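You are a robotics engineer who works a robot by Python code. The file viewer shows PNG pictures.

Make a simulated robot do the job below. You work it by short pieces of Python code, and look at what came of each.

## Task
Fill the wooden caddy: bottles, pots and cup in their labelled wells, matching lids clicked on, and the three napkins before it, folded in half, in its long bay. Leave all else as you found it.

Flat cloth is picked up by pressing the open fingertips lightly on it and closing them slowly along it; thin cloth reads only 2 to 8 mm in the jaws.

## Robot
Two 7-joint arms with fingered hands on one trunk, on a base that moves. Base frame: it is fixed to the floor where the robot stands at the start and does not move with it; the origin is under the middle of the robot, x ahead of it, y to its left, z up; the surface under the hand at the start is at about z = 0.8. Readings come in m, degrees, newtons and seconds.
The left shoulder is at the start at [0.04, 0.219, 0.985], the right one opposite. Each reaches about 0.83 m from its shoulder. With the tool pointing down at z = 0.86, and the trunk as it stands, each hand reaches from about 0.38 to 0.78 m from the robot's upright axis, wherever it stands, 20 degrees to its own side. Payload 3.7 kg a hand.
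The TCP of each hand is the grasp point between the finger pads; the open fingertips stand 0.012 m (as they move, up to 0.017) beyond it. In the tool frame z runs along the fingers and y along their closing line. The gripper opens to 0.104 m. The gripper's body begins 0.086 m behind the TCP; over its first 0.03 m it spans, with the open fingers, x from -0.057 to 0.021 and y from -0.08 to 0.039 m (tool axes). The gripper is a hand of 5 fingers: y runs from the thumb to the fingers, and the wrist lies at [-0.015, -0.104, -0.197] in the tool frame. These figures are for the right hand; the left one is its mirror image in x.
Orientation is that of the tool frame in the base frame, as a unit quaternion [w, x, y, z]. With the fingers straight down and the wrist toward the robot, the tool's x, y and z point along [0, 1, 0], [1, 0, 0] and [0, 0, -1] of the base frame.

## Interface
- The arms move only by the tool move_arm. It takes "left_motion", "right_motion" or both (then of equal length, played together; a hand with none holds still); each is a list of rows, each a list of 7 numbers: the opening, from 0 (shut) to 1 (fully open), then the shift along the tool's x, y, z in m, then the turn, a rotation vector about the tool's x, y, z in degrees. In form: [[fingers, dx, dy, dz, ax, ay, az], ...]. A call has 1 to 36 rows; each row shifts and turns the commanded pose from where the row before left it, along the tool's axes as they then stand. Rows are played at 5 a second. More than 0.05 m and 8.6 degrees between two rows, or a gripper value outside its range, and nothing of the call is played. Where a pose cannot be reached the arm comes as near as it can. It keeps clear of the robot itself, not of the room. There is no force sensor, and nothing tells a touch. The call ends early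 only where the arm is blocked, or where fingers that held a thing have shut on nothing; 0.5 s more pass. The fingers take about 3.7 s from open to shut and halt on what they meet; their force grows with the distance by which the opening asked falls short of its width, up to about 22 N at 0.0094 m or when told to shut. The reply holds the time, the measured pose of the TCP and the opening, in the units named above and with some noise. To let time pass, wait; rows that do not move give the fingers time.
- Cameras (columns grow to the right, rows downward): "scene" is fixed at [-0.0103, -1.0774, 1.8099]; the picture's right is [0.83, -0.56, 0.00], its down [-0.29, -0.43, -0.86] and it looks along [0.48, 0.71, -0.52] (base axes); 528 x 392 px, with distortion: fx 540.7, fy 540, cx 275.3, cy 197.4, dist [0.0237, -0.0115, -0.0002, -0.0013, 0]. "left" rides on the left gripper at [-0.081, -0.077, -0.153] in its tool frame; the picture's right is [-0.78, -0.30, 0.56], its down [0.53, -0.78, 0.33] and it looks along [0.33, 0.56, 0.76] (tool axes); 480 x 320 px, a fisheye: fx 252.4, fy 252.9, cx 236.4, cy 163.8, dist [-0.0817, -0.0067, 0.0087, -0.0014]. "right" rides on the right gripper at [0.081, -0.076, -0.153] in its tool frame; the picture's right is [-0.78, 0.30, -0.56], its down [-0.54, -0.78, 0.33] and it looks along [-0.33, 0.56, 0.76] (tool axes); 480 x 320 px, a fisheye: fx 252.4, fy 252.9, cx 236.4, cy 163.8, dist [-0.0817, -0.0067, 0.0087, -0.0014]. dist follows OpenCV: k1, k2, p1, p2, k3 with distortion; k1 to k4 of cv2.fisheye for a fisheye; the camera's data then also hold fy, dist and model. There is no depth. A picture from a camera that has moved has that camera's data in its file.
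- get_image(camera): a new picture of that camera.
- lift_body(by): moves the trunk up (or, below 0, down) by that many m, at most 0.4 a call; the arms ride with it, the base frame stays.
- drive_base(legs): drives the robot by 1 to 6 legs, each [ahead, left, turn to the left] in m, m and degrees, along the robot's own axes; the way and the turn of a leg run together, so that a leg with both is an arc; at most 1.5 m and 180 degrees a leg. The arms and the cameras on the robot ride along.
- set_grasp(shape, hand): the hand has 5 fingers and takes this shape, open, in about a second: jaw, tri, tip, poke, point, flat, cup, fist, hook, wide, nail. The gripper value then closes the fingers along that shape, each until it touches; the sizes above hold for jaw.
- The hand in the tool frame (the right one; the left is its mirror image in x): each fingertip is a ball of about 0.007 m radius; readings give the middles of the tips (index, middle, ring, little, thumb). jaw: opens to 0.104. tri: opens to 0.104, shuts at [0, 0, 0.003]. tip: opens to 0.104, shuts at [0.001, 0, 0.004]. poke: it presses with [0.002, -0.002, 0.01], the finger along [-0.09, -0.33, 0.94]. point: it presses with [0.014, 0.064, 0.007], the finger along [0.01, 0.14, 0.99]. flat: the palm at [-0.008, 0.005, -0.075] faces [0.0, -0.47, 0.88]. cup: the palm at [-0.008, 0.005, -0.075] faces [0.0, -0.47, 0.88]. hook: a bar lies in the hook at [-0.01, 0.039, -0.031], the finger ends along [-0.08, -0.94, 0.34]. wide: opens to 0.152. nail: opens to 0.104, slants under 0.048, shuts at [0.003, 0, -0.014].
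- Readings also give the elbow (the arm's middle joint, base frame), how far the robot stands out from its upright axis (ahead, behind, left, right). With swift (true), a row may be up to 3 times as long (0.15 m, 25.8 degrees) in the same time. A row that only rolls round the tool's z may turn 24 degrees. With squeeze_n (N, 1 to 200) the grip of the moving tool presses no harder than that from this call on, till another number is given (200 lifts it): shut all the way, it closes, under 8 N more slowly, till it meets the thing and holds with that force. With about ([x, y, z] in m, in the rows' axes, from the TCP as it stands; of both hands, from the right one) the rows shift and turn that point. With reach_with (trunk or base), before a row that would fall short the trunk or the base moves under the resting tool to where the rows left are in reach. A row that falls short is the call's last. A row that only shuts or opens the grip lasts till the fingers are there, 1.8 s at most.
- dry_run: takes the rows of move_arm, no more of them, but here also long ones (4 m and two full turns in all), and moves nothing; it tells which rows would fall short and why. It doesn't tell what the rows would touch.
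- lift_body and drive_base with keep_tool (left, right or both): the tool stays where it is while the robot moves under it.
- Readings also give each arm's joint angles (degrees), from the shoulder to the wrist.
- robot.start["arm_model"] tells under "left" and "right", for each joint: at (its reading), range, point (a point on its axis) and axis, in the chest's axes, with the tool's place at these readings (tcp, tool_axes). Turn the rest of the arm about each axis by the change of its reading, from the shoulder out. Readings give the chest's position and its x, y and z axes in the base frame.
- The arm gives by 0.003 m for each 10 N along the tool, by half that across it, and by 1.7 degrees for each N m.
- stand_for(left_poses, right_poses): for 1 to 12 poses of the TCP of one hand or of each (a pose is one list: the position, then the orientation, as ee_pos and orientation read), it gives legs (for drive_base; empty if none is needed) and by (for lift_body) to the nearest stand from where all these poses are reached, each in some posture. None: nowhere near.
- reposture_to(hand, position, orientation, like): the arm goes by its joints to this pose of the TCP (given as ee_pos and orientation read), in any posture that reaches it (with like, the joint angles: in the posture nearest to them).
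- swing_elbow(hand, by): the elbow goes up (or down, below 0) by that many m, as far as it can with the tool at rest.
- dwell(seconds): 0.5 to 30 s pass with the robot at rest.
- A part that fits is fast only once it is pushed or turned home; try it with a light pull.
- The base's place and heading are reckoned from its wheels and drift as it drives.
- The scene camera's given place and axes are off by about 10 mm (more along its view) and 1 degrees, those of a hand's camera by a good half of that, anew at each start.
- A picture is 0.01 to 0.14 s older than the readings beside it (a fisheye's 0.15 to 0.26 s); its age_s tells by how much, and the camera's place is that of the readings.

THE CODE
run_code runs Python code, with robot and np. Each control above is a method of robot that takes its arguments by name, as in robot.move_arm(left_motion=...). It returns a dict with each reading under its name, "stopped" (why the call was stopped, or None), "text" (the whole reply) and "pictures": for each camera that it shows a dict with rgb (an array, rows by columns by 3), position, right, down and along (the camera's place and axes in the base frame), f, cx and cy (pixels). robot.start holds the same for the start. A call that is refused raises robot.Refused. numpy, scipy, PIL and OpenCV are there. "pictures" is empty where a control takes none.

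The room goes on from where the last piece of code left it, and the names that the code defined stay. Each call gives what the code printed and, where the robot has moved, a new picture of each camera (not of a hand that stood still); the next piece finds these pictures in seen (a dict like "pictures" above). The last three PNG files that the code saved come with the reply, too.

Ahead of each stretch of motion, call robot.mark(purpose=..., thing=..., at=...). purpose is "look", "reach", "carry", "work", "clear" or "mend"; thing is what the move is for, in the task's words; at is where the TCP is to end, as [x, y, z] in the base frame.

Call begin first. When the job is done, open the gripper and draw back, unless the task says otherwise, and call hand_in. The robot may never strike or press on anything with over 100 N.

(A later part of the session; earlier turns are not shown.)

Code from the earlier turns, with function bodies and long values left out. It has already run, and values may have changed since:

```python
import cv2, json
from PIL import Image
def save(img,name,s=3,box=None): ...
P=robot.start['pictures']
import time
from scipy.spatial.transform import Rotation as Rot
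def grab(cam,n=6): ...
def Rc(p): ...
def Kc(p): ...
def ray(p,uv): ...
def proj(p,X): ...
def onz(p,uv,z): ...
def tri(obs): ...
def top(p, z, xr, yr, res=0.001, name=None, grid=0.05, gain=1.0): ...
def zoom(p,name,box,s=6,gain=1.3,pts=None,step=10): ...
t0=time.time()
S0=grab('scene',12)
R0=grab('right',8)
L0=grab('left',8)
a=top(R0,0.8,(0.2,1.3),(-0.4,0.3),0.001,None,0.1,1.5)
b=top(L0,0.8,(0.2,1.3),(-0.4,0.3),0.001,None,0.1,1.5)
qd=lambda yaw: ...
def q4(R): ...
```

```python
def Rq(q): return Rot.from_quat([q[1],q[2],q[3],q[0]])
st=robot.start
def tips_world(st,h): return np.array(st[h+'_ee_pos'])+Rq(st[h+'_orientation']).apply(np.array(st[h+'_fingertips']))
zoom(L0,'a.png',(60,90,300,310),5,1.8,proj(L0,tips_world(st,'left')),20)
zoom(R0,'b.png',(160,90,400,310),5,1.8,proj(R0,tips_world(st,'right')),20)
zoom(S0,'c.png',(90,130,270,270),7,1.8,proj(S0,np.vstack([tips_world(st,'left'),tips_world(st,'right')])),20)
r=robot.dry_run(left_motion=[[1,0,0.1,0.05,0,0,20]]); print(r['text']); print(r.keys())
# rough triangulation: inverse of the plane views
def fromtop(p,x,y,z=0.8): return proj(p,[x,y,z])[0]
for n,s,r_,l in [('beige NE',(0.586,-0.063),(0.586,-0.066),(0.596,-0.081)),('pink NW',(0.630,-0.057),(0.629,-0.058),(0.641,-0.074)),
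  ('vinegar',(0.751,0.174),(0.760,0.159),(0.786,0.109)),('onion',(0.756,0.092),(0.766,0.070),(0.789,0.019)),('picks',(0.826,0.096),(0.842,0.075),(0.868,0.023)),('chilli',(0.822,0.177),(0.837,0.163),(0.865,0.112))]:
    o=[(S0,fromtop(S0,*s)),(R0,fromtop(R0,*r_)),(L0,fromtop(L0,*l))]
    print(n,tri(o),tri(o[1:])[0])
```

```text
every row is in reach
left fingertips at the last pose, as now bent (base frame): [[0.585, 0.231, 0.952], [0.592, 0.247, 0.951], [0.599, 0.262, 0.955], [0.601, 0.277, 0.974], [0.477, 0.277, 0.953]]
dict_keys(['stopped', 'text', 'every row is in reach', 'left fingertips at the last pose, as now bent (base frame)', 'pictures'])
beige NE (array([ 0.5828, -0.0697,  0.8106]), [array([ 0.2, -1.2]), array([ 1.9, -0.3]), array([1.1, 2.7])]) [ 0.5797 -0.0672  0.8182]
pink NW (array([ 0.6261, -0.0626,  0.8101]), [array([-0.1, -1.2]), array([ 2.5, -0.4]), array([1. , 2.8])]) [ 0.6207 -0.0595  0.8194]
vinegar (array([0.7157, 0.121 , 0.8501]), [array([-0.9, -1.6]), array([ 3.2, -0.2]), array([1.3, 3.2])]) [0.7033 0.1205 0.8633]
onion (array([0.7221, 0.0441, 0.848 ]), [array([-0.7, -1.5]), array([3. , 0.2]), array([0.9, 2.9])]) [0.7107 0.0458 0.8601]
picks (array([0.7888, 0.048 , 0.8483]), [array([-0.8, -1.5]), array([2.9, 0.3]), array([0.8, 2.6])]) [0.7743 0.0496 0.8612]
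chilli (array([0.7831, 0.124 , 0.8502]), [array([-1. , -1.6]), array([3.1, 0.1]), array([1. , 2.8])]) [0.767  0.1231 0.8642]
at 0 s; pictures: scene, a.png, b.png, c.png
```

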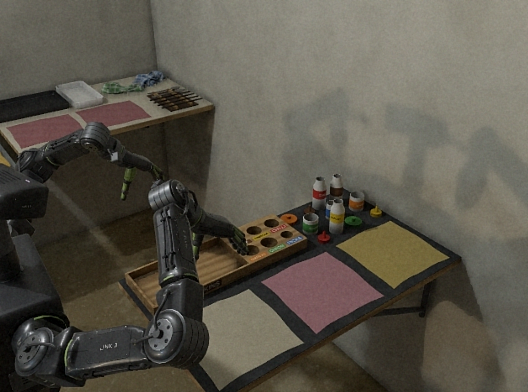

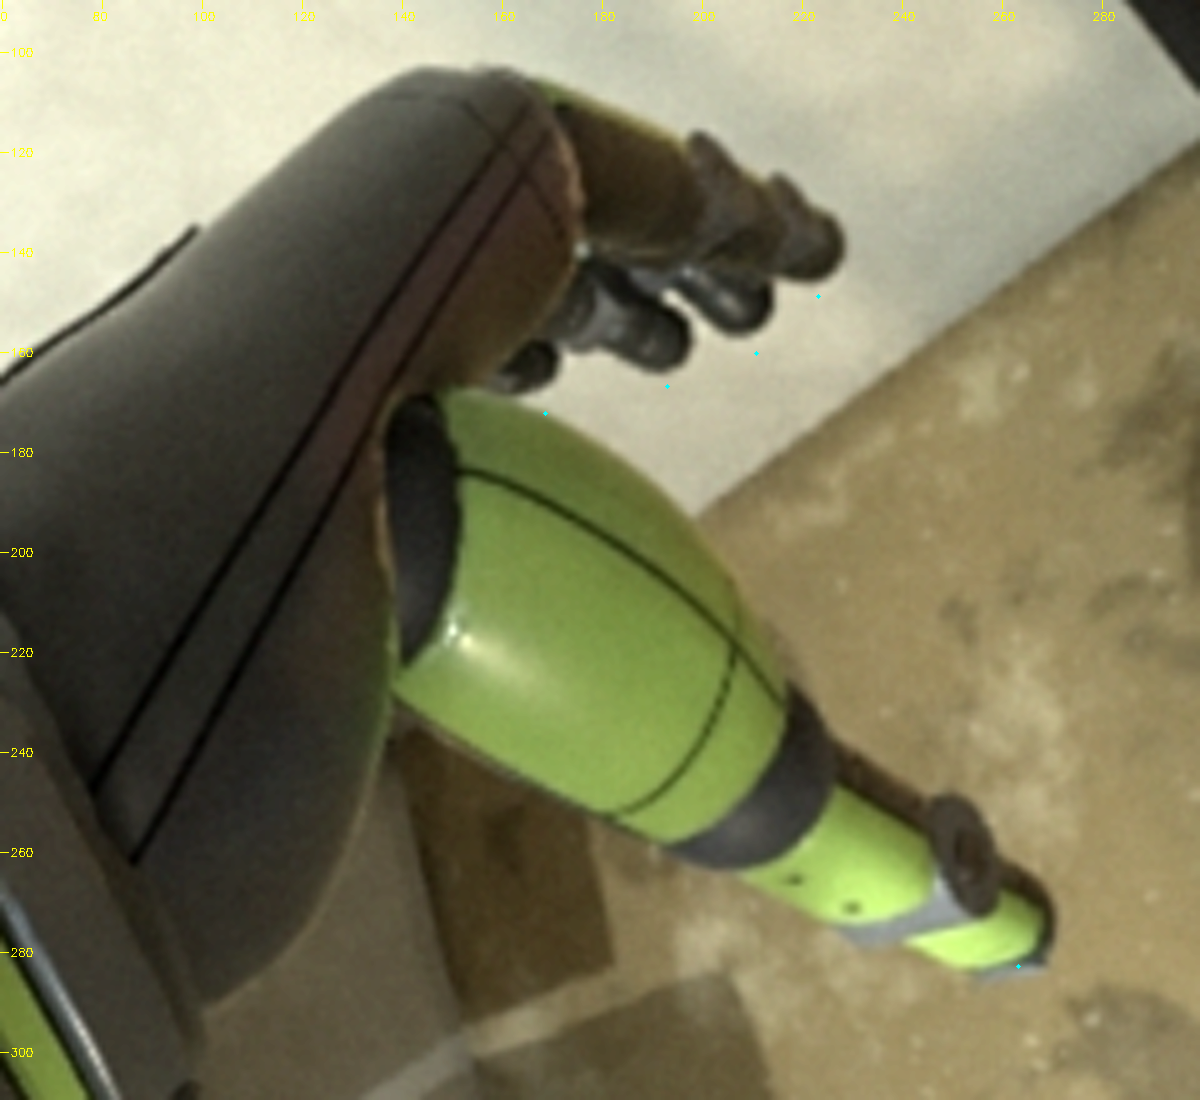

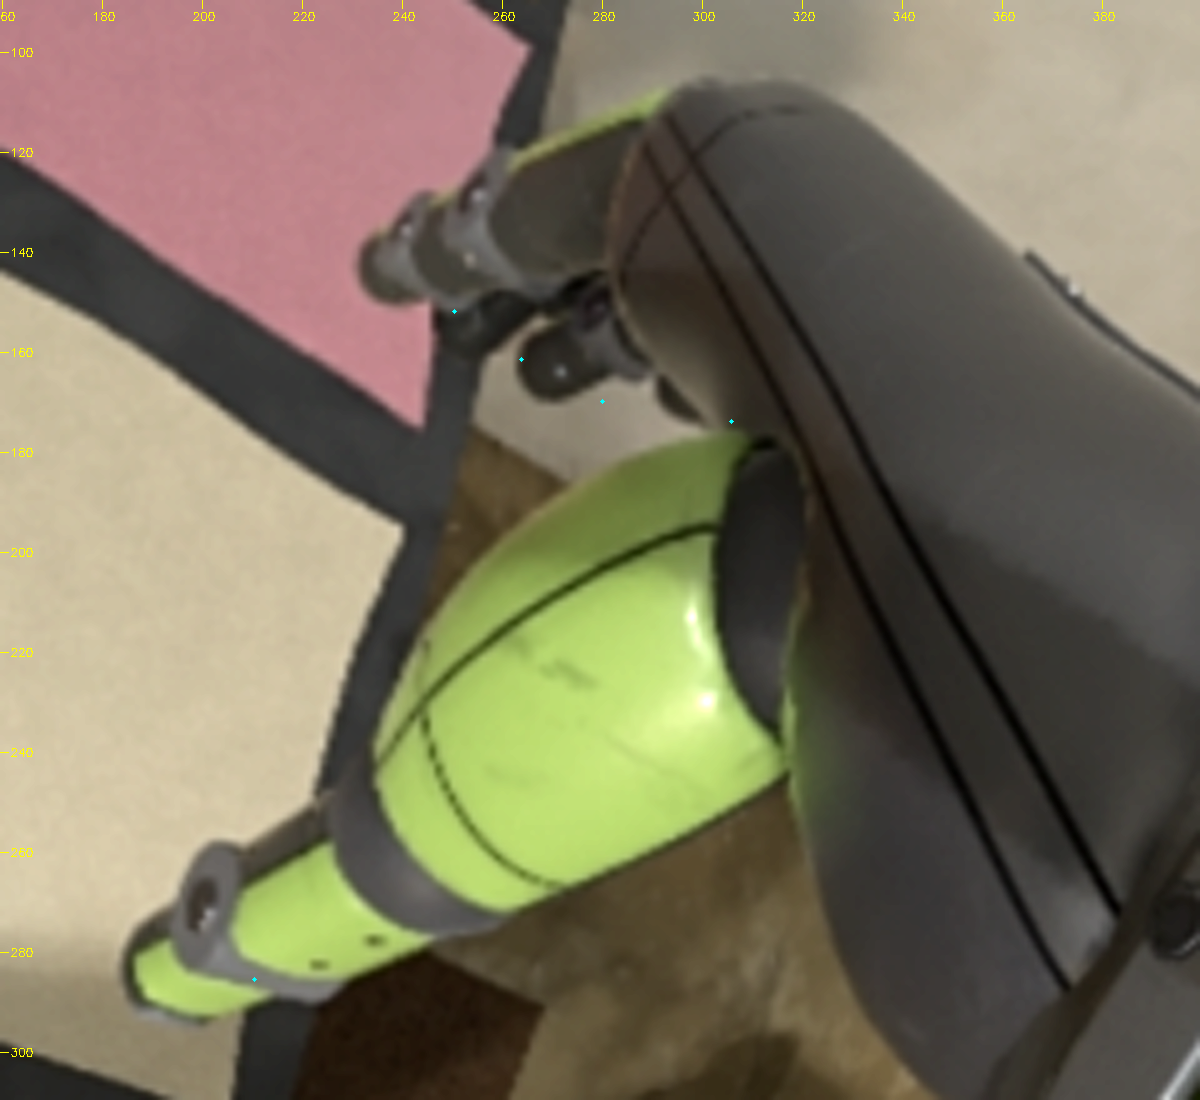

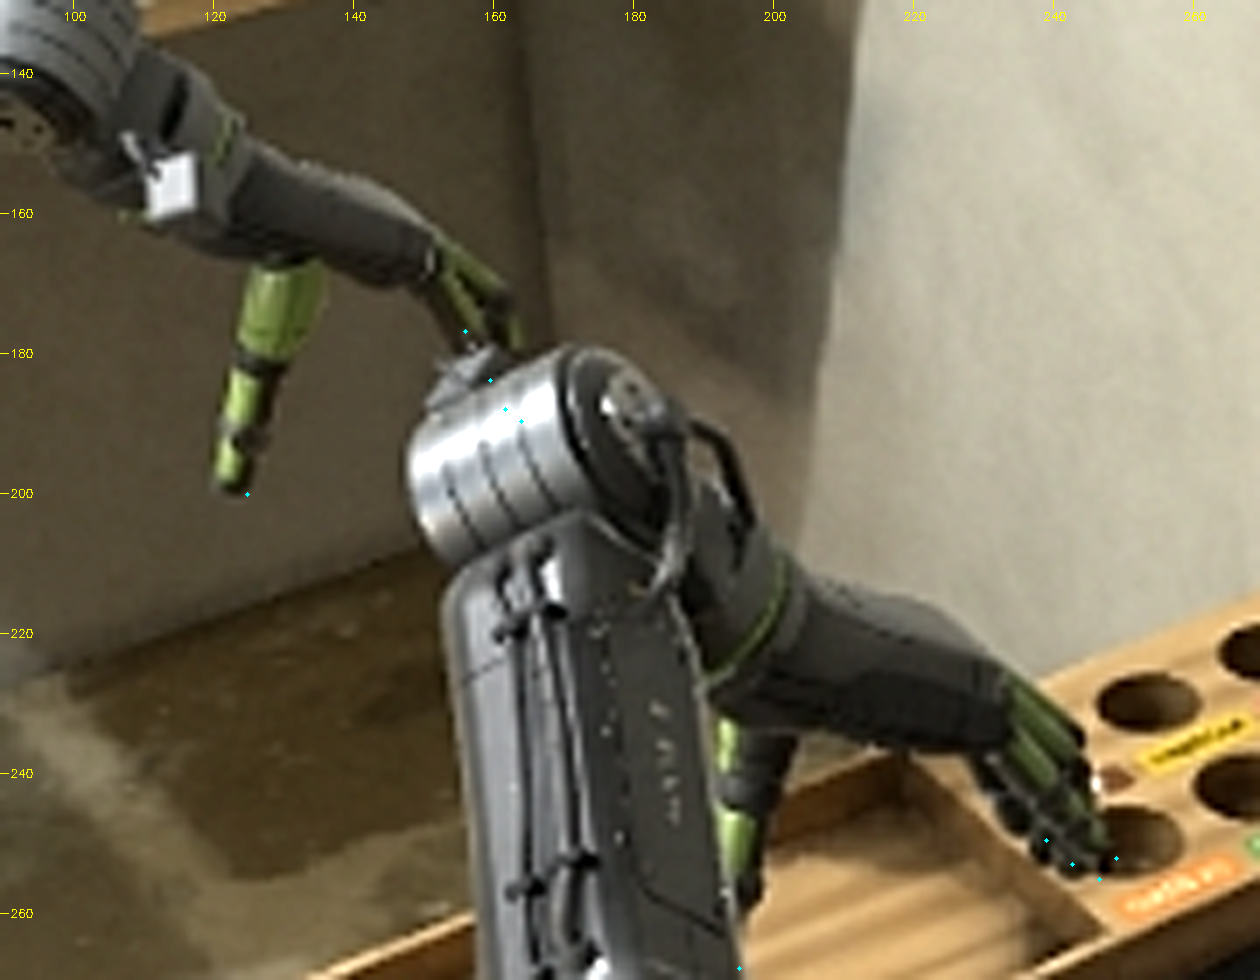

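```python
ZT=0.81
px=lambda x,y:(230+(x+.5)/8-.5,160+(y+.5)/8-.5)
base={'green':(643,560),'yellow':(848,560),'red':(708,370),'orange':(1008,378),'blue':(808,447),'brown':(845,315),
      'l_orange':(472,478),'l_brown':(636,415),'l_red':(751,638),'l_green':(987,497),'l_yellow':(1167,432)}
topc={'green':(647,458),'yellow':(865,328),'red':(722,150),'orange':(1017,278),'blue':(814,343),'brown':(857,126)}
rough={}
for k,v in base.items():
    b=onz(S0,np.array(px(*v))+[0,-1.2],ZT)[0]; rough[k]=b; s=''
    if k in topc:
        d=ray(S0,np.array(px(*topc[k]))+[0,-1.2])[0]; t=np.dot(b[:2]-S0['position'][:2],d[:2])/np.dot(d[:2],d[:2]); s=S0['position']+t*d
    print(k,b,s)
print('corners',onz(S0,[(461.5,256),(118.5,282),(343,187),(219,391)],ZT))
AM=robot.start['arm_model']
def fk(h,q,full=False):
    m=AM[h];R=np.eye(3);t=np.zeros(3);pts=[];axs=[]
    for i in range(7):
        a=np.array(m['axis'][i]);a/=np.linalg.norm(a);p=np.array(m['point'][i])
        pts.append(R@p+t);axs.append(R@a)
        Ri=Rot.from_rotvec(a*np.radians(q[i]-m['at'][i])).as_matrix()
        t=t+R@(p-Ri@p);R=R@Ri
    T=R@np.array(m['tcp'])+t;Q=R@np.array(m['tool_axes']).T
    return (T,Q,np.array(pts),np.array(axs)) if full else (T,Q)
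def ik(h,T,Q,q0,qref=None,w=0.02,it=60):
    q=np.array(q0,float);rg=np.array(AM[h]['range']);qref=np.array(q0,float) if qref is None else np.array(qref,float)
    for i in range(it):
        t,R,p,a=fk(h,q,True)
        e=np.r_[T-t,0.2*Rot.from_matrix(Q@R.T).as_rotvec()]
        J=np.vstack([np.cross(a,t-p).T,0.2*a.T])
        Ji=J.T@np.linalg.inv(J@J.T+1e-5*np.eye(6))
        dq=Ji@e
        if i<it-10: dq=dq+(np.eye(7)-Ji@J)@(np.radians(qref-q)*w)
        n=np.abs(dq).max()
        if n>0.3:dq*=0.3/n
        q=np.clip(q+np.degrees(dq),rg[:,0]+2,rg[:,1]-2)
    t,R,p,a=fk(h,q,True)
    return q,np.linalg.norm(T-t)+0.2*np.linalg.norm(Rot.from_matrix(Q@R.T).as_rotvec()),p
print(fk('left',st['left_joint angles'],True))
```

```text
green [0.9009 0.0662 0.81  ] [0.9009 0.0663 0.8597]
yellow [0.9702 0.0193 0.81  ] [0.9704 0.0191 0.921 ]
red [1.0134 0.1673 0.81  ] [1.0145 0.1664 0.9201]
orange [1.1176 0.0888 0.81  ] [1.1176 0.0888 0.8607]
blue [1.0104 0.0946 0.81  ] [1.0102 0.0947 0.8619]
brown [1.0927 0.1697 0.81  ] [1.0925 0.1699 0.9062]
l_orange [0.8784 0.1551 0.81  ] 
l_brown [0.9652 0.1557 0.81  ] 
l_red [ 0.9033 -0.0015  0.81  ] 
l_green [1.0479 0.0228 0.81  ] 
l_yellow [1.1448 0.0178 0.81  ] 
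corners [[ 1.1911 -0.3085  0.81  ]
 [ 0.2897  0.1567  0.81  ]
 [ 1.1656  0.2129  0.81  ]
 [ 0.3424 -0.3323  0.81  ]]
(array([0.4321, 0.2557, 0.0205]), array([[-0.0003,  1.    , -0.0003],
       [ 1.    ,  0.0003,  0.0085],
       [ 0.0085, -0.0003, -1.    ]]), array([[0.0391, 0.1503, 0.0007],
       [0.0391, 0.2188, 0.0007],
       [0.0821, 0.3018, 0.0184],
       [0.1953, 0.4864, 0.0716],
       [0.2469, 0.425 , 0.1242],
       [0.3277, 0.269 , 0.2179],
       [0.3608, 0.2695, 0.174 ]]), array([[ 0.    , -1.    , -0.0004],
       [-0.3803, -0.0003,  0.9249],
       [-0.4513, -0.8728, -0.1858],
       [ 0.611 , -0.1505, -0.7772],
       [-0.4058,  0.7834, -0.4708],
       [-0.6284, -0.6132, -0.4786],
       [-0.6016, -0.007 ,  0.7988]]))
at 0 s; pictures: none, as the robot has not moved
```

```python
D0=np.array([[0,1,0],[1,0,0],[0,0,-1.]]).T
def ori(yaw,pitch=0,lean=0):
    # yaw: heading of tool y; pitch>0: wrist further back; lean>0: top of the hand goes to the right of the heading
    return (Rot.from_euler('z',yaw,degrees=True)*Rot.from_euler('x',lean,degrees=True)*Rot.from_euler('y',-pitch,degrees=True)).as_matrix()@D0
print(ori(0,20)@[0,0,-1],ori(0,0,20)@[0,0,-1])
key=[('brown',(1.077,0.151,0.885),(-87,0,0)),('brownUp',(1.077,0.151,1.04),(-87,0,0)),('soy',(0.65,0.118,0.89),(-87,0,0)),('soyUp',(0.65,0.118,1.03),(-87,0,0)),
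('yellow',(0.97,0.02,0.885),(-70,0,0)),('orange',(1.118,0.089,0.855),(-80,0,20)),('garlic',(0.655,0.04,0.86),(-50,0,20)),('onion',(0.722,0.044,0.86),(-45,0,0)),('onion2',(0.722,0.044,0.86),(-135,0,0)),
('ycap',(1.145,0.018,0.835),(-15,25,0)),('ycap2',(0.716,0.12,0.95),(-70,25,0)),('nap',(0.555,-0.195,0.82),(-100,0,0)),('bay',(0.555,0.11,0.95),(-100,0,0))]
for stand,zc in [((0.48,0.495,-87.3),0.985),((0.48,0.495,-87.3),1.1),((0.48,0.495,-87.3),1.2)]:
    print(stand,zc)
    Rb=Rot.from_euler('z',stand[2],degrees=True).as_matrix();c=np.array([stand[0],stand[1],zc])
    for n,p,o in key:
        q,e,pt=ik('left',Rb.T@(np.array(p)-c),Rb.T@ori(*o),AM['left']['at'],w=0.1,it=80)
        print('%8s'%n,np.round(q),round(e,4),'elbow',Rb@pt[3]+c,'wrist',Rb@pt[5]+c)
```

```text
[-0.342   0.      0.9397] [ 0.     -0.342   0.9397]
(0.48, 0.495, -87.3) 0.985
   brown [108. 101. -86.  93.  93. -75.  -8.] 0.0 elbow [1.0136 0.5192 0.9746] wrist [1.0866 0.256  1.0823]
 brownUp [ 118.   84.  -67.   76.   85. -103.   -8.] 0.0 elbow [1.0153 0.4373 1.0177] wrist [1.0866 0.256  1.2373]
     soy [102.  51. -78. 136.  74. -96.  83.] 0.0 elbow [0.9447 0.2689 1.0347] wrist [0.6596 0.2231 1.0873]
   soyUp [ 120.   46.  -71.  119.   92. -104.   73.] 0.0 elbow [0.9227 0.2746 1.1078] wrist [0.6596 0.2231 1.2273]
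  yellow [ 99.  78. -82.  97.  72. -76.  36.] 0.0 elbow [1.0106 0.3984 1.0009] wrist [0.9484 0.1233 1.0823]
  orange [ 98.  91. -87.  92.  67. -66.   4.] 0.0 elbow [1.0182 0.469  0.9886] wrist [1.0473 0.1826 1.0455]
  garlic [ 109.   23. -101.  102.   78. -113.  102.] 0.0013 elbow [0.8206 0.1877 1.0806] wrist [0.547  0.0857 1.0505]
   onion [  98.   46.  -85.  118.   64. -110.  107.] 0.0 elbow [0.9257 0.2446 1.0197] wrist [0.6588 0.1285 1.0573]
  onion2 [ 88.  65. -74. 110.  96. -67.  -2.] 0.0 elbow [0.9866 0.328  0.987 ] wrist [0.8065 0.1072 1.0573]
    ycap [ 90.  73. -93.  85.  28. -83.  90.] 0.0 elbow [1.0035 0.3706 0.9842] wrist [0.9769 0.0786 0.9696]
   ycap2 [ 107.   56.  -77.  142.   57. -113.   96.] 0.0579 elbow [0.9622 0.2968 1.0472] wrist [0.6761 0.2602 1.1015]
     nap [ 91.   9. -85.  48.  70. -62.  30.] 0.0 elbow [0.7456 0.1517 0.9939] wrist [ 0.5879 -0.0948  1.0173]
     bay [109.  34. -75. 124.  81. -94.  77.] 0.0 elbow [0.8739 0.2176 1.0813] wrist [0.588  0.2102 1.1473]
(0.48, 0.495, -87.3) 1.1
   brown [ 103.  105. -103.   96.   93.  -54.  -10.] 0.0 elbow [1.0093 0.5392 1.0826] wrist [1.0866 0.256  1.0823]
 brownUp [110.  98. -80.  90.  92. -82.  -7.] 0.0 elbow [1.016  0.5036 1.0963] wrist [1.0866 0.256  1.2373]
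     soy [ 84.  52. -87. 140.  49. -90.  87.] 0.0 elbow [0.9493 0.2697 1.0795] wrist [0.6596 0.2231 1.0873]
   soyUp [106.  51. -77. 134.  78. -97.  81.] 0.0 elbow [0.9423 0.2699 1.1638] wrist [0.6596 0.2231 1.2273]
  yellow [ 87.  81. -91. 100.  64. -58.  44.] 0.0 elbow [1.0131 0.4092 1.0975] wrist [0.9484 0.1233 1.0823]
  orange [ 87.  92. -98.  92.  61. -47.  15.] 0.0 elbow [1.0182 0.47   1.0976] wrist [1.0473 0.1826 1.0455]
  garlic [  90.   24.  -99.  103.   61. -113.  106.] 0.0007 elbow [0.8235 0.1732 1.0957] wrist [0.547  0.0858 1.0505]
   onion [  82.   47.  -90.  119.   49. -103.  112.] 0.0 elbow [0.9275 0.246  1.0698] wrist [0.6588 0.1285 1.0573]
  onion2 [ 78.  66. -84. 112.  86. -50.  -3.] 0.0 elbow [0.9892 0.3363 1.0736] wrist [0.8065 0.1072 1.0573]
    ycap [ 77.  69. -97.  80.  24. -75. 105.] 0.0 elbow [0.9962 0.3543 1.0686] wrist [0.9769 0.0786 0.9696]
   ycap2 [  86.   59.  -92.  142.   25. -111.  102.] 0.1194 elbow [0.9687 0.2963 1.0885] wrist [0.6829 0.2303 1.0792]
     nap [ 81.   8. -88.  45.  64. -51.  33.] 0.0 elbow [0.7389 0.1547 1.0509] wrist [ 0.5879 -0.0948  1.0173]
     bay [ 93.  35. -83. 132.  61. -91.  83.] 0.0 elbow [0.8801 0.2047 1.1189] wrist [0.588  0.2102 1.1473]
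(0.48, 0.495, -87.3) 1.2
   brown [  95.  100. -116.   91.   98.  -33.  -15.] 0.0 elbow [1.0135 0.5199 1.1882] wrist [1.0866 0.256  1.0823]
 brownUp [106. 104. -95.  95.  93. -64.  -9.] 0.0 elbow [1.0104 0.5344 1.1838] wrist [1.0866 0.256  1.2373]
     soy [ 69.  52. -94. 135.  28. -83.  89.] 0.0 elbow [0.9455 0.2799 1.1217] wrist [0.6596 0.2231 1.0873]
   soyUp [ 90.  52. -84. 140.  58. -92.  86.] 0.0 elbow [0.9488 0.2679 1.2044] wrist [0.6596 0.2231 1.2273]
  yellow [ 76.  77. -95.  96.  54. -45.  54.] 0.0 elbow [1.0091 0.3943 1.1772] wrist [0.9484 0.1233 1.0823]
  orange [  75.   85. -104.   86.   49.  -32.   31.] 0.0 elbow [1.0167 0.4391 1.1849] wrist [1.0473 0.1826 1.0455]
  garlic [  76.   22. -101.   96.   48. -108.  107.] 0.0 elbow [0.8149 0.1794 1.1257] wrist [0.547  0.0858 1.0505]
   onion [ 70.  44. -94. 113.  36. -95. 115.] 0.0 elbow [0.9188 0.2513 1.1162] wrist [0.6588 0.1285 1.0573]
  onion2 [ 69.  63. -91. 106.  78. -37.  -4.] 0.0 elbow [0.9805 0.3273 1.1435] wrist [0.8065 0.1072 1.0573]
    ycap [ 65.  61. -98.  68.  20. -67. 116.] 0.0 elbow [0.9762 0.3268 1.1264] wrist [0.9769 0.0786 0.9696]
   ycap2 [  69.   56. -104.  142.   -1. -106.  107.] 0.0537 elbow [0.9607 0.2989 1.1282] wrist [0.6745 0.2693 1.0704]
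     nap [ 72.   0. -90.  29.  65. -39.  26.] 0.0 elbow [0.6972 0.1644 1.101 ] wrist [ 0.5879 -0.0948  1.0173]
     bay [ 78.  36. -90. 132.  41. -87.  84.] 0.0 elbow [0.8815 0.2109 1.1457] wrist [0.588  0.2102 1.1473]
at 0 s; pictures: none, as the robot has not moved
```

```python
def sweep(h,T,Q,q0=None):
    rg=np.array(AM[h]['range']);q,e,pt=ik(h,T,Q,AM[h]['at'] if q0 is None else q0,w=0.1,it=60)
    out=[]
    if e>2e-3:
        q,e,pt=ik(h,T,Q,np.array(AM[h]['at'])+[30,0,30,-20,0,20,0],w=0.1,it=80)
        if e>2e-3: return out
    for sg in (1,-1):
        qq=q.copy();prev=None
        for i in range(14):
            t,R,p,a=fk(h,qq,True);J=np.vstack([np.cross(a,t-p).T,0.2*a.T]);n=np.linalg.svd(J)[2][-1]
            if prev is None:
                dz=sum(np.cross(a[j],p[3]-p[j])[2]*n[j] for j in range(3)); n=n*np.sign(dz)*sg
            elif n@prev<0:n=-n
            prev=n
            out.append((p[3].copy(),qq.copy(),np.min(np.minimum(qq-rg[:,0],rg[:,1]-qq))))
            qq,e,_=ik(h,T,Q,qq+n*12,w=0,it=6)
            if e>1e-3:break
    return sorted(out,key=lambda o:o[0][2])
key=[('brown',(1.077,0.151,0.885),(-87,0,0)),('brownUp',(1.077,0.151,1.02),(-87,0,0)),('soy',(0.65,0.118,0.89),(-87,0,0)),('soyUp',(0.65,0.118,1.0),(-87,0,0)),
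('yellow',(0.97,0.02,0.885),(-70,0,0)),('orange',(1.118,0.089,0.855),(-80,0,20)),('garlic',(0.655,0.04,0.86),(-60,0,20)),('onion',(0.722,0.044,0.86),(-55,0,0)),('picks',(0.79,0.047,0.86),(-55,0,0)),
('ycap',(1.145,0.018,0.835),(-15,25,0)),('ycap2',(0.716,0.12,0.95),(-120,25,0)),('rcap',(0.903,0.0,0.835),(-80,0,0))]
for stand,zc in [((0.43,0.54,-87.3),0.985),((0.43,0.54,-87.3),1.12)]:
    print(stand,zc)
    Rb=Rot.from_euler('z',stand[2],degrees=True).as_matrix();c=np.array([stand[0],stand[1],zc])
    for n,p,o in key:
        o_=sweep('left',Rb.T@(np.array(p)-c),Rb.T@ori(*o))
        if not o_: print(n,'none');continue
        E=np.array([Rb@x[0]+c for x in o_]);b=max(o_,key=lambda x:x[2])
        print('%8s'%n,'elbow z',E[:,2].min().round(2),E[:,2].max().round(2),'xmax',E[:,0].max().round(2),'best margin',round(b[2]),np.round(b[1]))
```

```text
(0.43, 0.54, -87.3) 0.985
   brown elbow z 0.99 1.09 xmax 0.97 best margin 47 [ 14. 100.  -9.  73. 110. -63. -20.]
 brownUp elbow z 0.99 1.09 xmax 0.96 best margin 25 [ 143.   76. -108.   57.   95.  -90.  -20.]
     soy elbow z 0.91 1.19 xmax 0.92 best margin 16 [ 86.  56. -62. 128.  68. -97.  65.]
   soyUp elbow z 1.02 1.22 xmax 0.9 best margin 28 [133.  54. -98. 116.  92. -85.  62.]
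  yellow elbow z 0.86 1.09 xmax 0.95 best margin 47 [ 111.   71. -100.   78.   79.  -67.   26.]
  orange elbow z 0.86 1.04 xmax 0.96 best margin 53 [ 96.  81. -86.  71.  72. -62.  -7.]
  garlic elbow z 1.04 1.2 xmax 0.81 best margin 24 [ 123.   26. -123.  100.   81.  -89.   88.]
   onion elbow z 0.93 1.17 xmax 0.9 best margin 30 [ 117.   52. -110.  111.   69.  -85.   91.]
   picks elbow z 0.89 1.14 xmax 0.93 best margin 33 [ 117.   61. -111.  109.   67.  -82.   81.]
    ycap elbow z 0.84 1.06 xmax 0.93 best margin 46 [ 53.  29.  19.  63. -35. -69.  35.]
   ycap2 elbow z 0.84 1.0 xmax 0.97 best margin 18 [ 31.  82.  -5. 126.  91. -54.   9.]
    rcap elbow z 0.82 1.09 xmax 0.95 best margin 53 [ 98.  69. -92.  85.  77. -62.  26.]
(0.43, 0.54, -87.3) 1.12
   brown elbow z 1.1 1.21 xmax 0.97 best margin 54 [ 83.  93. -91.  76. 106. -48. -23.]
 brownUp elbow z 1.12 1.22 xmax 0.97 best margin 47 [ 14. 100.  -9.  73. 110. -63. -20.]
     soy elbow z 0.87 1.25 xmax 0.92 best margin 13 [  36.   43.  -33.  131.   35. -101.   50.]
   soyUp elbow z 1.01 1.32 xmax 0.92 best margin 15 [ 76.  55. -56. 129.  62. -99.  64.]
  yellow elbow z 0.92 1.18 xmax 0.95 best margin 61 [ 76.  73. -79.  81.  68. -54.  31.]
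  orange elbow z 0.95 1.15 xmax 0.96 best margin 68 [ 45.  79. -49.  71.  64. -47.  -2.]
  garlic elbow z 1.02 1.25 xmax 0.81 best margin 27 [ 103.   27. -120.  100.   63.  -88.   98.]
   onion elbow z 0.85 1.22 xmax 0.9 best margin 33 [  94.   52. -107.  111.   49.  -80.   99.]
   picks elbow z 0.86 1.21 xmax 0.93 best margin 35 [ 80.  63. -90. 109.  46. -78.  85.]
    ycap elbow z 0.93 1.13 xmax 0.92 best margin 52 [ 70.  59. -87.  54.  23. -62.  96.]
   ycap2 elbow z 1.11 1.2 xmax 0.97 best margin 15 [  4.  97. -16. 129.  69. -15.  21.]
    rcap elbow z 0.89 1.18 xmax 0.94 best margin 61 [ 58.  66. -62.  83.  62. -53.  27.]
at 0 s; pictures: none, as the robot has not moved
```

```python
C=np.array([0.503,0.0394]);pts=[]
for th in np.linspace(0,-87.3,12):
    R2=Rot.from_euler('z',th,degrees=True).as_matrix()[:2,:2]
    for b in [(-0.43,0.22),(-0.43,-0.22),(0.28,0.22)]:
        pts.append(np.r_[C+R2@(np.array(b)-C),0.0])
zoom(S0,'a.png',(0,80,220,330),5,2.2,proj(S0,pts),20)
for z in (0,0.3,0.6,0.8): print(z,onz(S0,[(2,155),(9,166)],z))
```

```text
0 [[ 0.3393  3.0313 -0.    ]
 [ 0.3444  2.8184  0.    ]]
0.3 [[0.2814 2.3502 0.3   ]
 [0.2856 2.1727 0.3   ]]
0.6 [[0.2234 1.6692 0.6   ]
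 [0.2268 1.5269 0.6   ]]
0.8 [[0.1848 1.2152 0.8   ]
 [0.1876 1.0964 0.8   ]]
at 0 s; pictures: a.png
```

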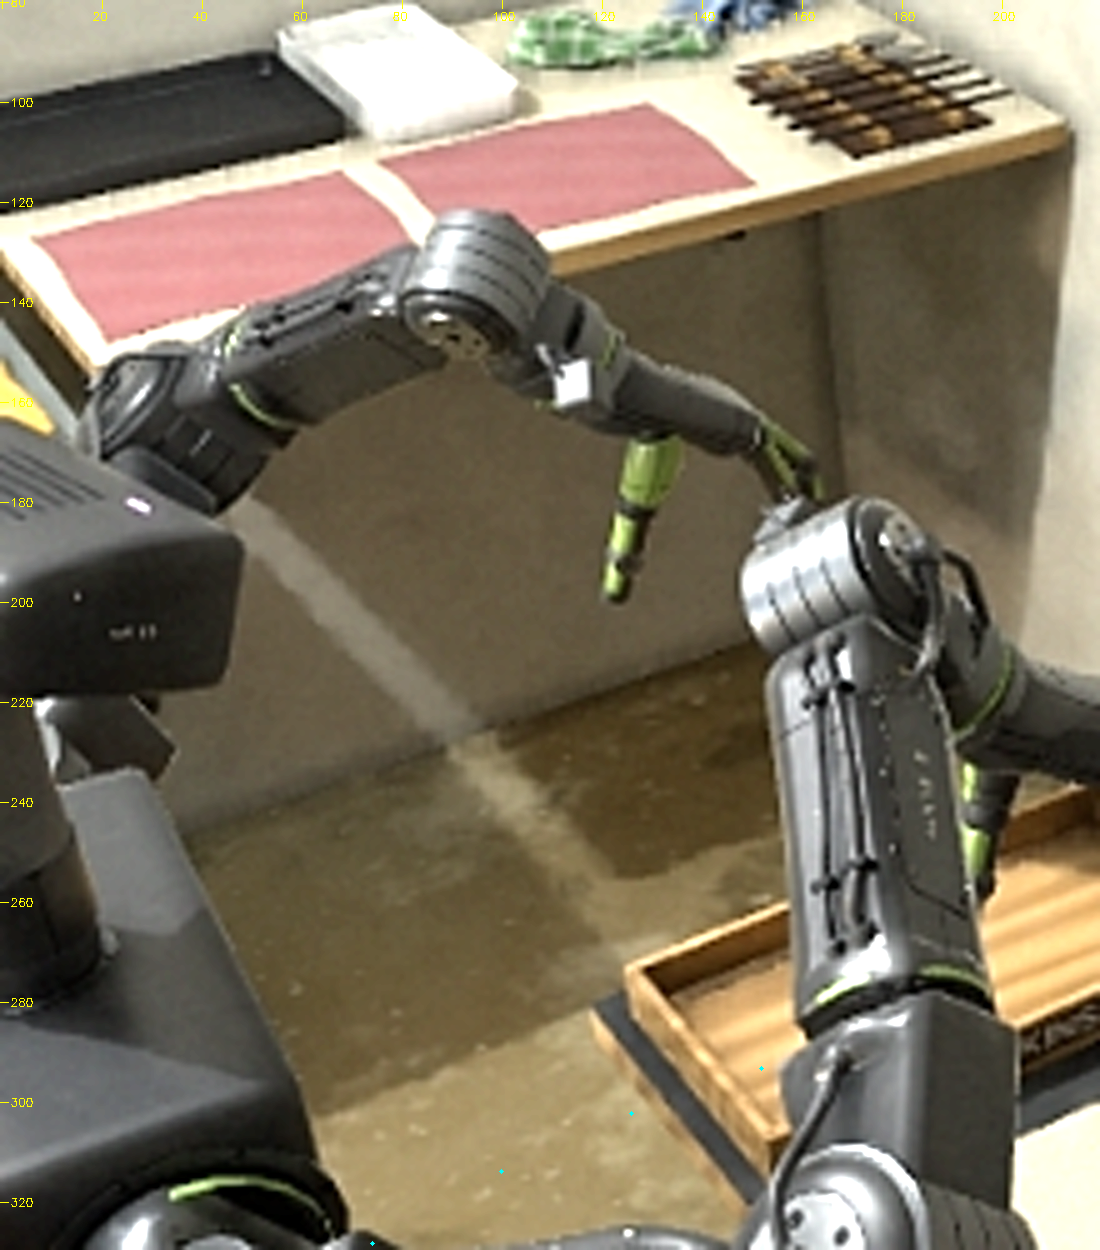

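```python
robot.mark(purpose="reach",thing="bottles",at=[0.716,0.12,1.0])
r=robot.drive_base(legs=[[-0.060,0.766,-87.3]]); print(r['text']); st=r
```

```text
time: 4.3
left_ee_pos: [0.7151, 0.1067, 1.0041]
left_orientation: [-0.002, 1.0, 0.023, 0.004]
left_width: 0.1037
left_shape: jaw
left_fingertips: [[-0.0058, 0.0584, 0.0024], [0.0107, 0.0582, 0.0045], [0.0278, 0.0598, -0.0009], [0.0431, 0.0569, -0.0184], [-0.0001, -0.0589, 0.0016]]
left_joint angles: [112.3, 60.7, -72.0, 114.3, 85.4, -97.9, 51.9]
left_elbow: [0.934, 0.3551, 1.056]
right_ee_pos: [0.2722, 0.0847, 1.0509]
right_orientation: [-0.002, 1.0, 0.025, -0.003]
right_width: 0.1037
right_shape: jaw
right_fingertips: [[0.0051, 0.0584, 0.0034], [-0.0109, 0.0589, 0.0038], [-0.0278, 0.0591, -0.0002], [-0.0429, 0.057, -0.0193], [-0.0003, -0.0587, 0.0021]]
right_joint angles: [125.0, 48.0, -80.6, 107.7, 91.2, -98.2, 59.4]
right_elbow: [0.009, 0.283, 1.1181]
trunk travel left (down, up): [-0.222, 0.249]
robot x, y, heading: [0.4432, 0.5313, -87.2]
stands out: [0.51, 0.43, 0.56, 0.51]
chest position: [0.4387, 0.5272, 0.9851]
chest axes: [[0.0477, -0.9989, -0.0009], [0.9989, 0.0477, 0.0005], [-0.0004, -0.0009, 1.0]]
cut short: leg 1
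at 4 s; pictures: scene, right, left
```

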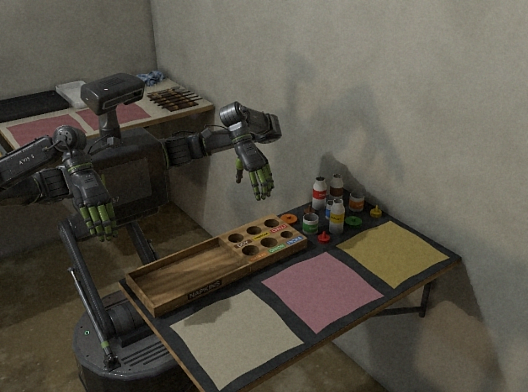

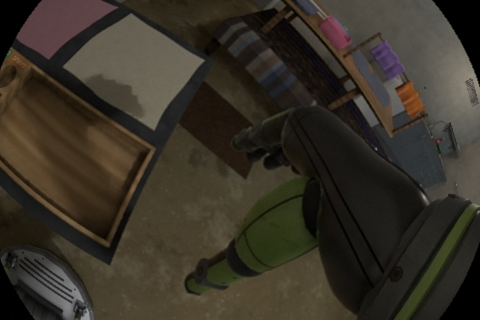

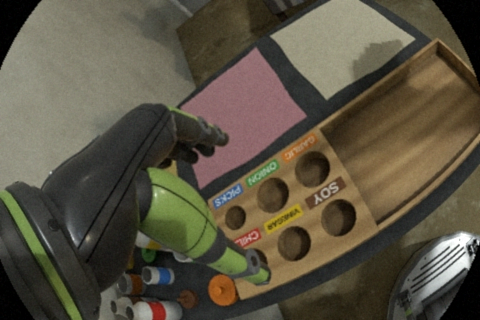

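```python
print(r['stopped'])
V={}   # views: name -> picture with the tool pose
def view(name,cam='left',n=6):
    p=grab(cam,n)
    if cam!='scene':
        p['T']=np.array(st[cam+'_ee_pos']);p['Q']=Rq(st[cam+'_orientation']).as_matrix();p['tips']=np.array(st[cam+'_fingertips']);p['q']=np.array(st[cam+'_joint angles'])
    p['cam']=cam;V[name]=p;return p
rr=robot.get_image(camera='left');print(rr['text'],rr.keys())
view('L1',n=8);view('R1','right',8);view('S1','scene',12)
robot.mark(purpose="reach",thing="bottles",at=[0.715,0.107,1.124])
st=robot.lift_body(by=0.12);print(st['text'])
view('L2',n=8);view('R2','right',8);view('S2','scene',12)
zoom(V['L1'],'a.png',(0,0,480,320),3,1.5,step=20);zoom(V['L2'],'b.png',(0,0,480,320),3,1.5,step=20);zoom(V['R2'],'c.png',(0,0,480,320),3,1.5,step=20)
```

```text
None
taken dict_keys(['stopped', 'text', 'taken', 'pictures'])
time: 6.4
left_ee_pos: [0.7164, 0.1069, 1.1227]
left_orientation: [-0.002, 1.0, 0.024, 0.003]
left_width: 0.1037
left_shape: jaw
left_fingertips: [[-0.0058, 0.0584, 0.0024], [0.0107, 0.0582, 0.0045], [0.0278, 0.0598, -0.0009], [0.0431, 0.0569, -0.0184], [-0.0001, -0.0589, 0.0016]]
left_joint angles: [112.4, 60.9, -72.1, 114.5, 85.5, -97.8, 52.0]
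left_elbow: [0.9352, 0.3562, 1.1759]
right_ee_pos: [0.2735, 0.0847, 1.1703]
right_orientation: [-0.002, 1.0, 0.025, -0.003]
right_width: 0.1037
right_shape: jaw
right_fingertips: [[0.0051, 0.0584, 0.0034], [-0.0109, 0.0589, 0.0038], [-0.0278, 0.0591, -0.0002], [-0.0429, 0.057, -0.0193], [-0.0003, -0.0587, 0.0021]]
right_joint angles: [125.0, 48.0, -80.5, 107.8, 91.2, -98.3, 59.5]
right_elbow: [0.0091, 0.2831, 1.2378]
trunk travel left (down, up): [-0.342, 0.129]
robot x, y, heading: [0.4433, 0.5313, -87.2]
stands out: [0.51, 0.38, 0.56, 0.51]
chest position: [0.4396, 0.5267, 1.1043]
chest axes: [[0.0478, -0.9989, -0.0013], [0.9989, 0.0478, -0.0004], [0.0005, -0.0013, 1.0]]
at 6 s; pictures: scene, right, left, a.png, b.png, c.png
```

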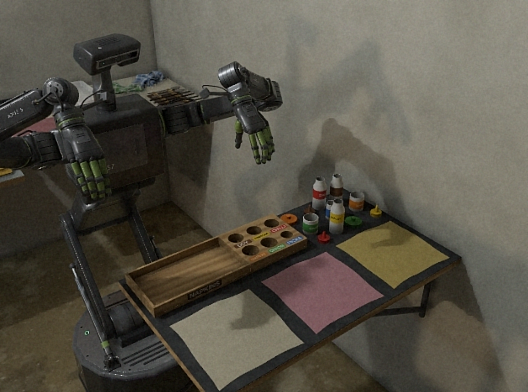

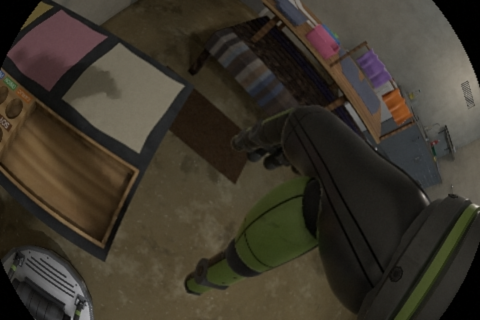

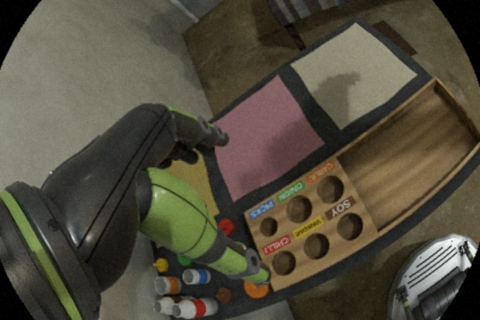

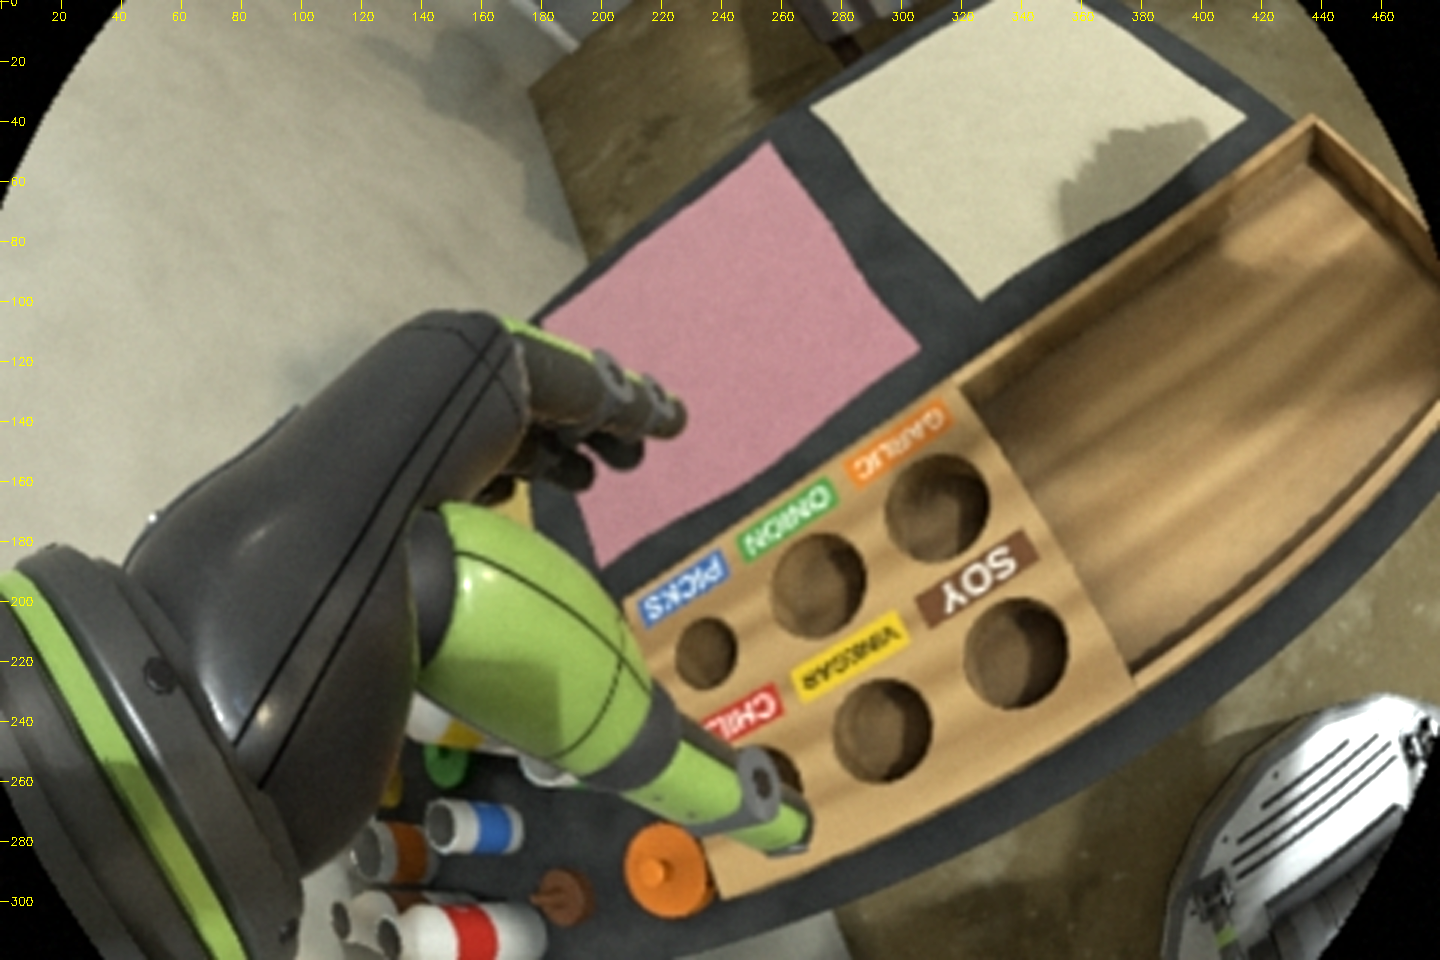

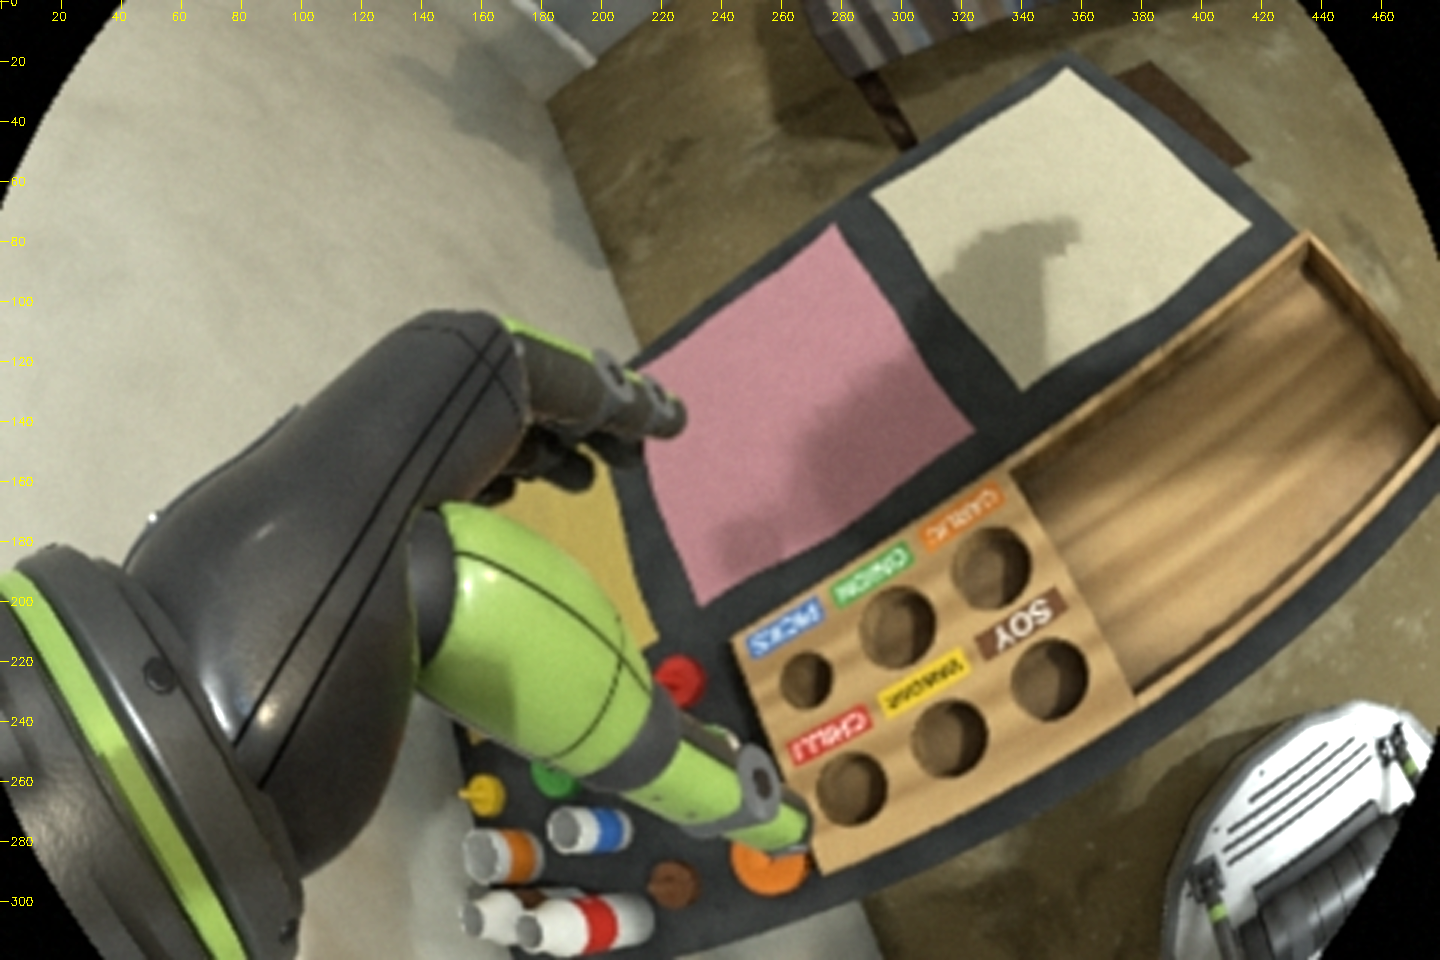

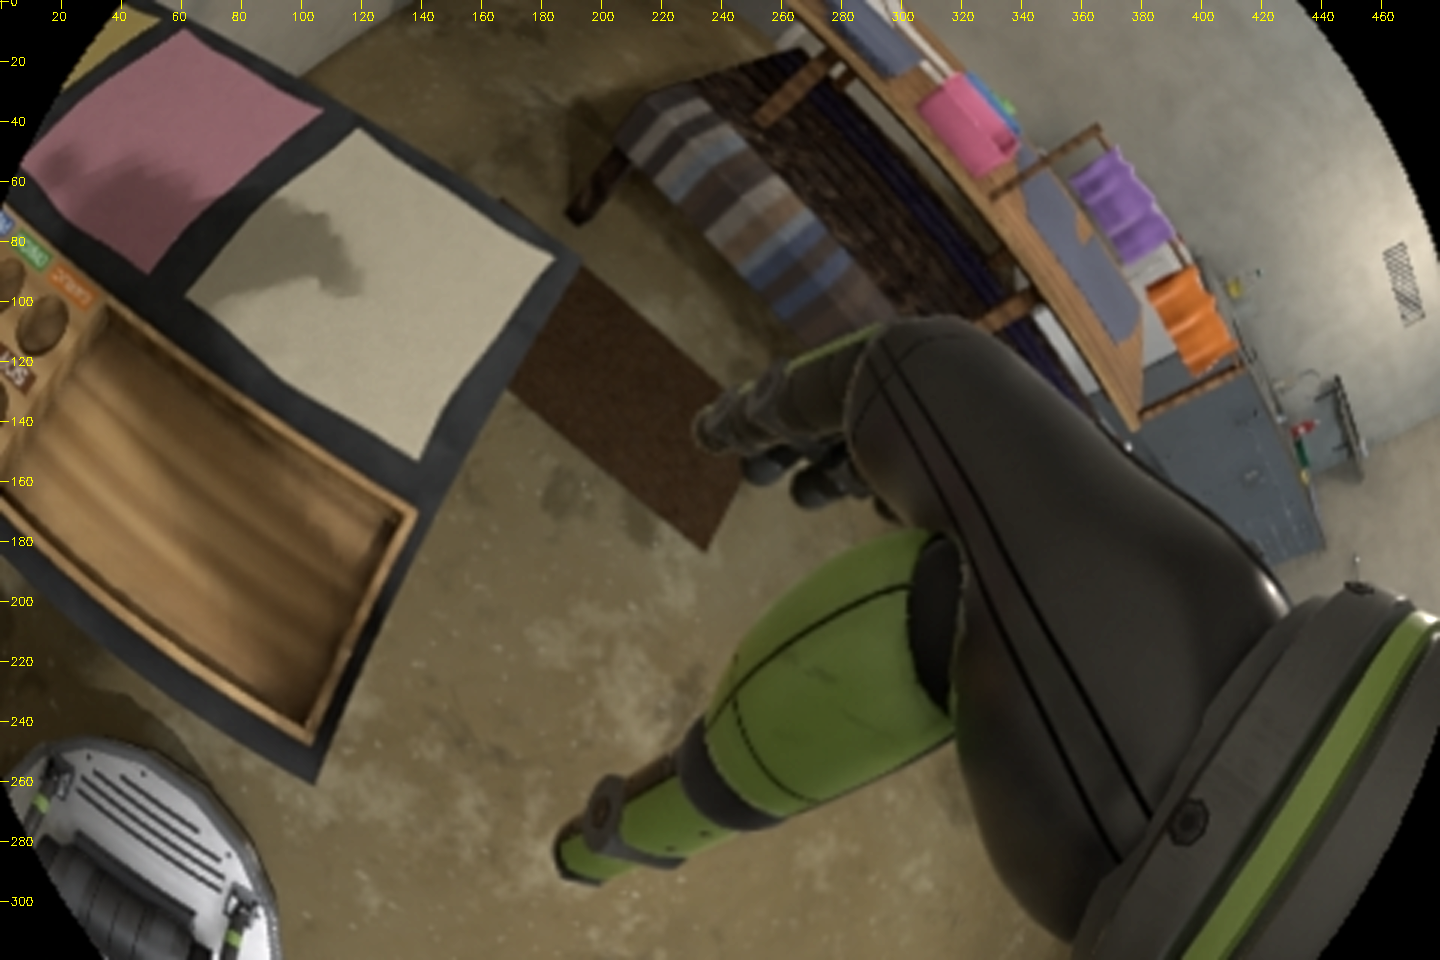

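```python
zoom(V['L1'],'a.png',(195,115,395,305),6,1.6,step=10);zoom(V['L2'],'b.png',(140,190,320,320),8,1.6,step=10)
zoom(V['S2'],'c.png',(110,160,410,330),5,1.5,step=20)
```

```text
at 6 s; pictures: a.png, b.png, c.png
```

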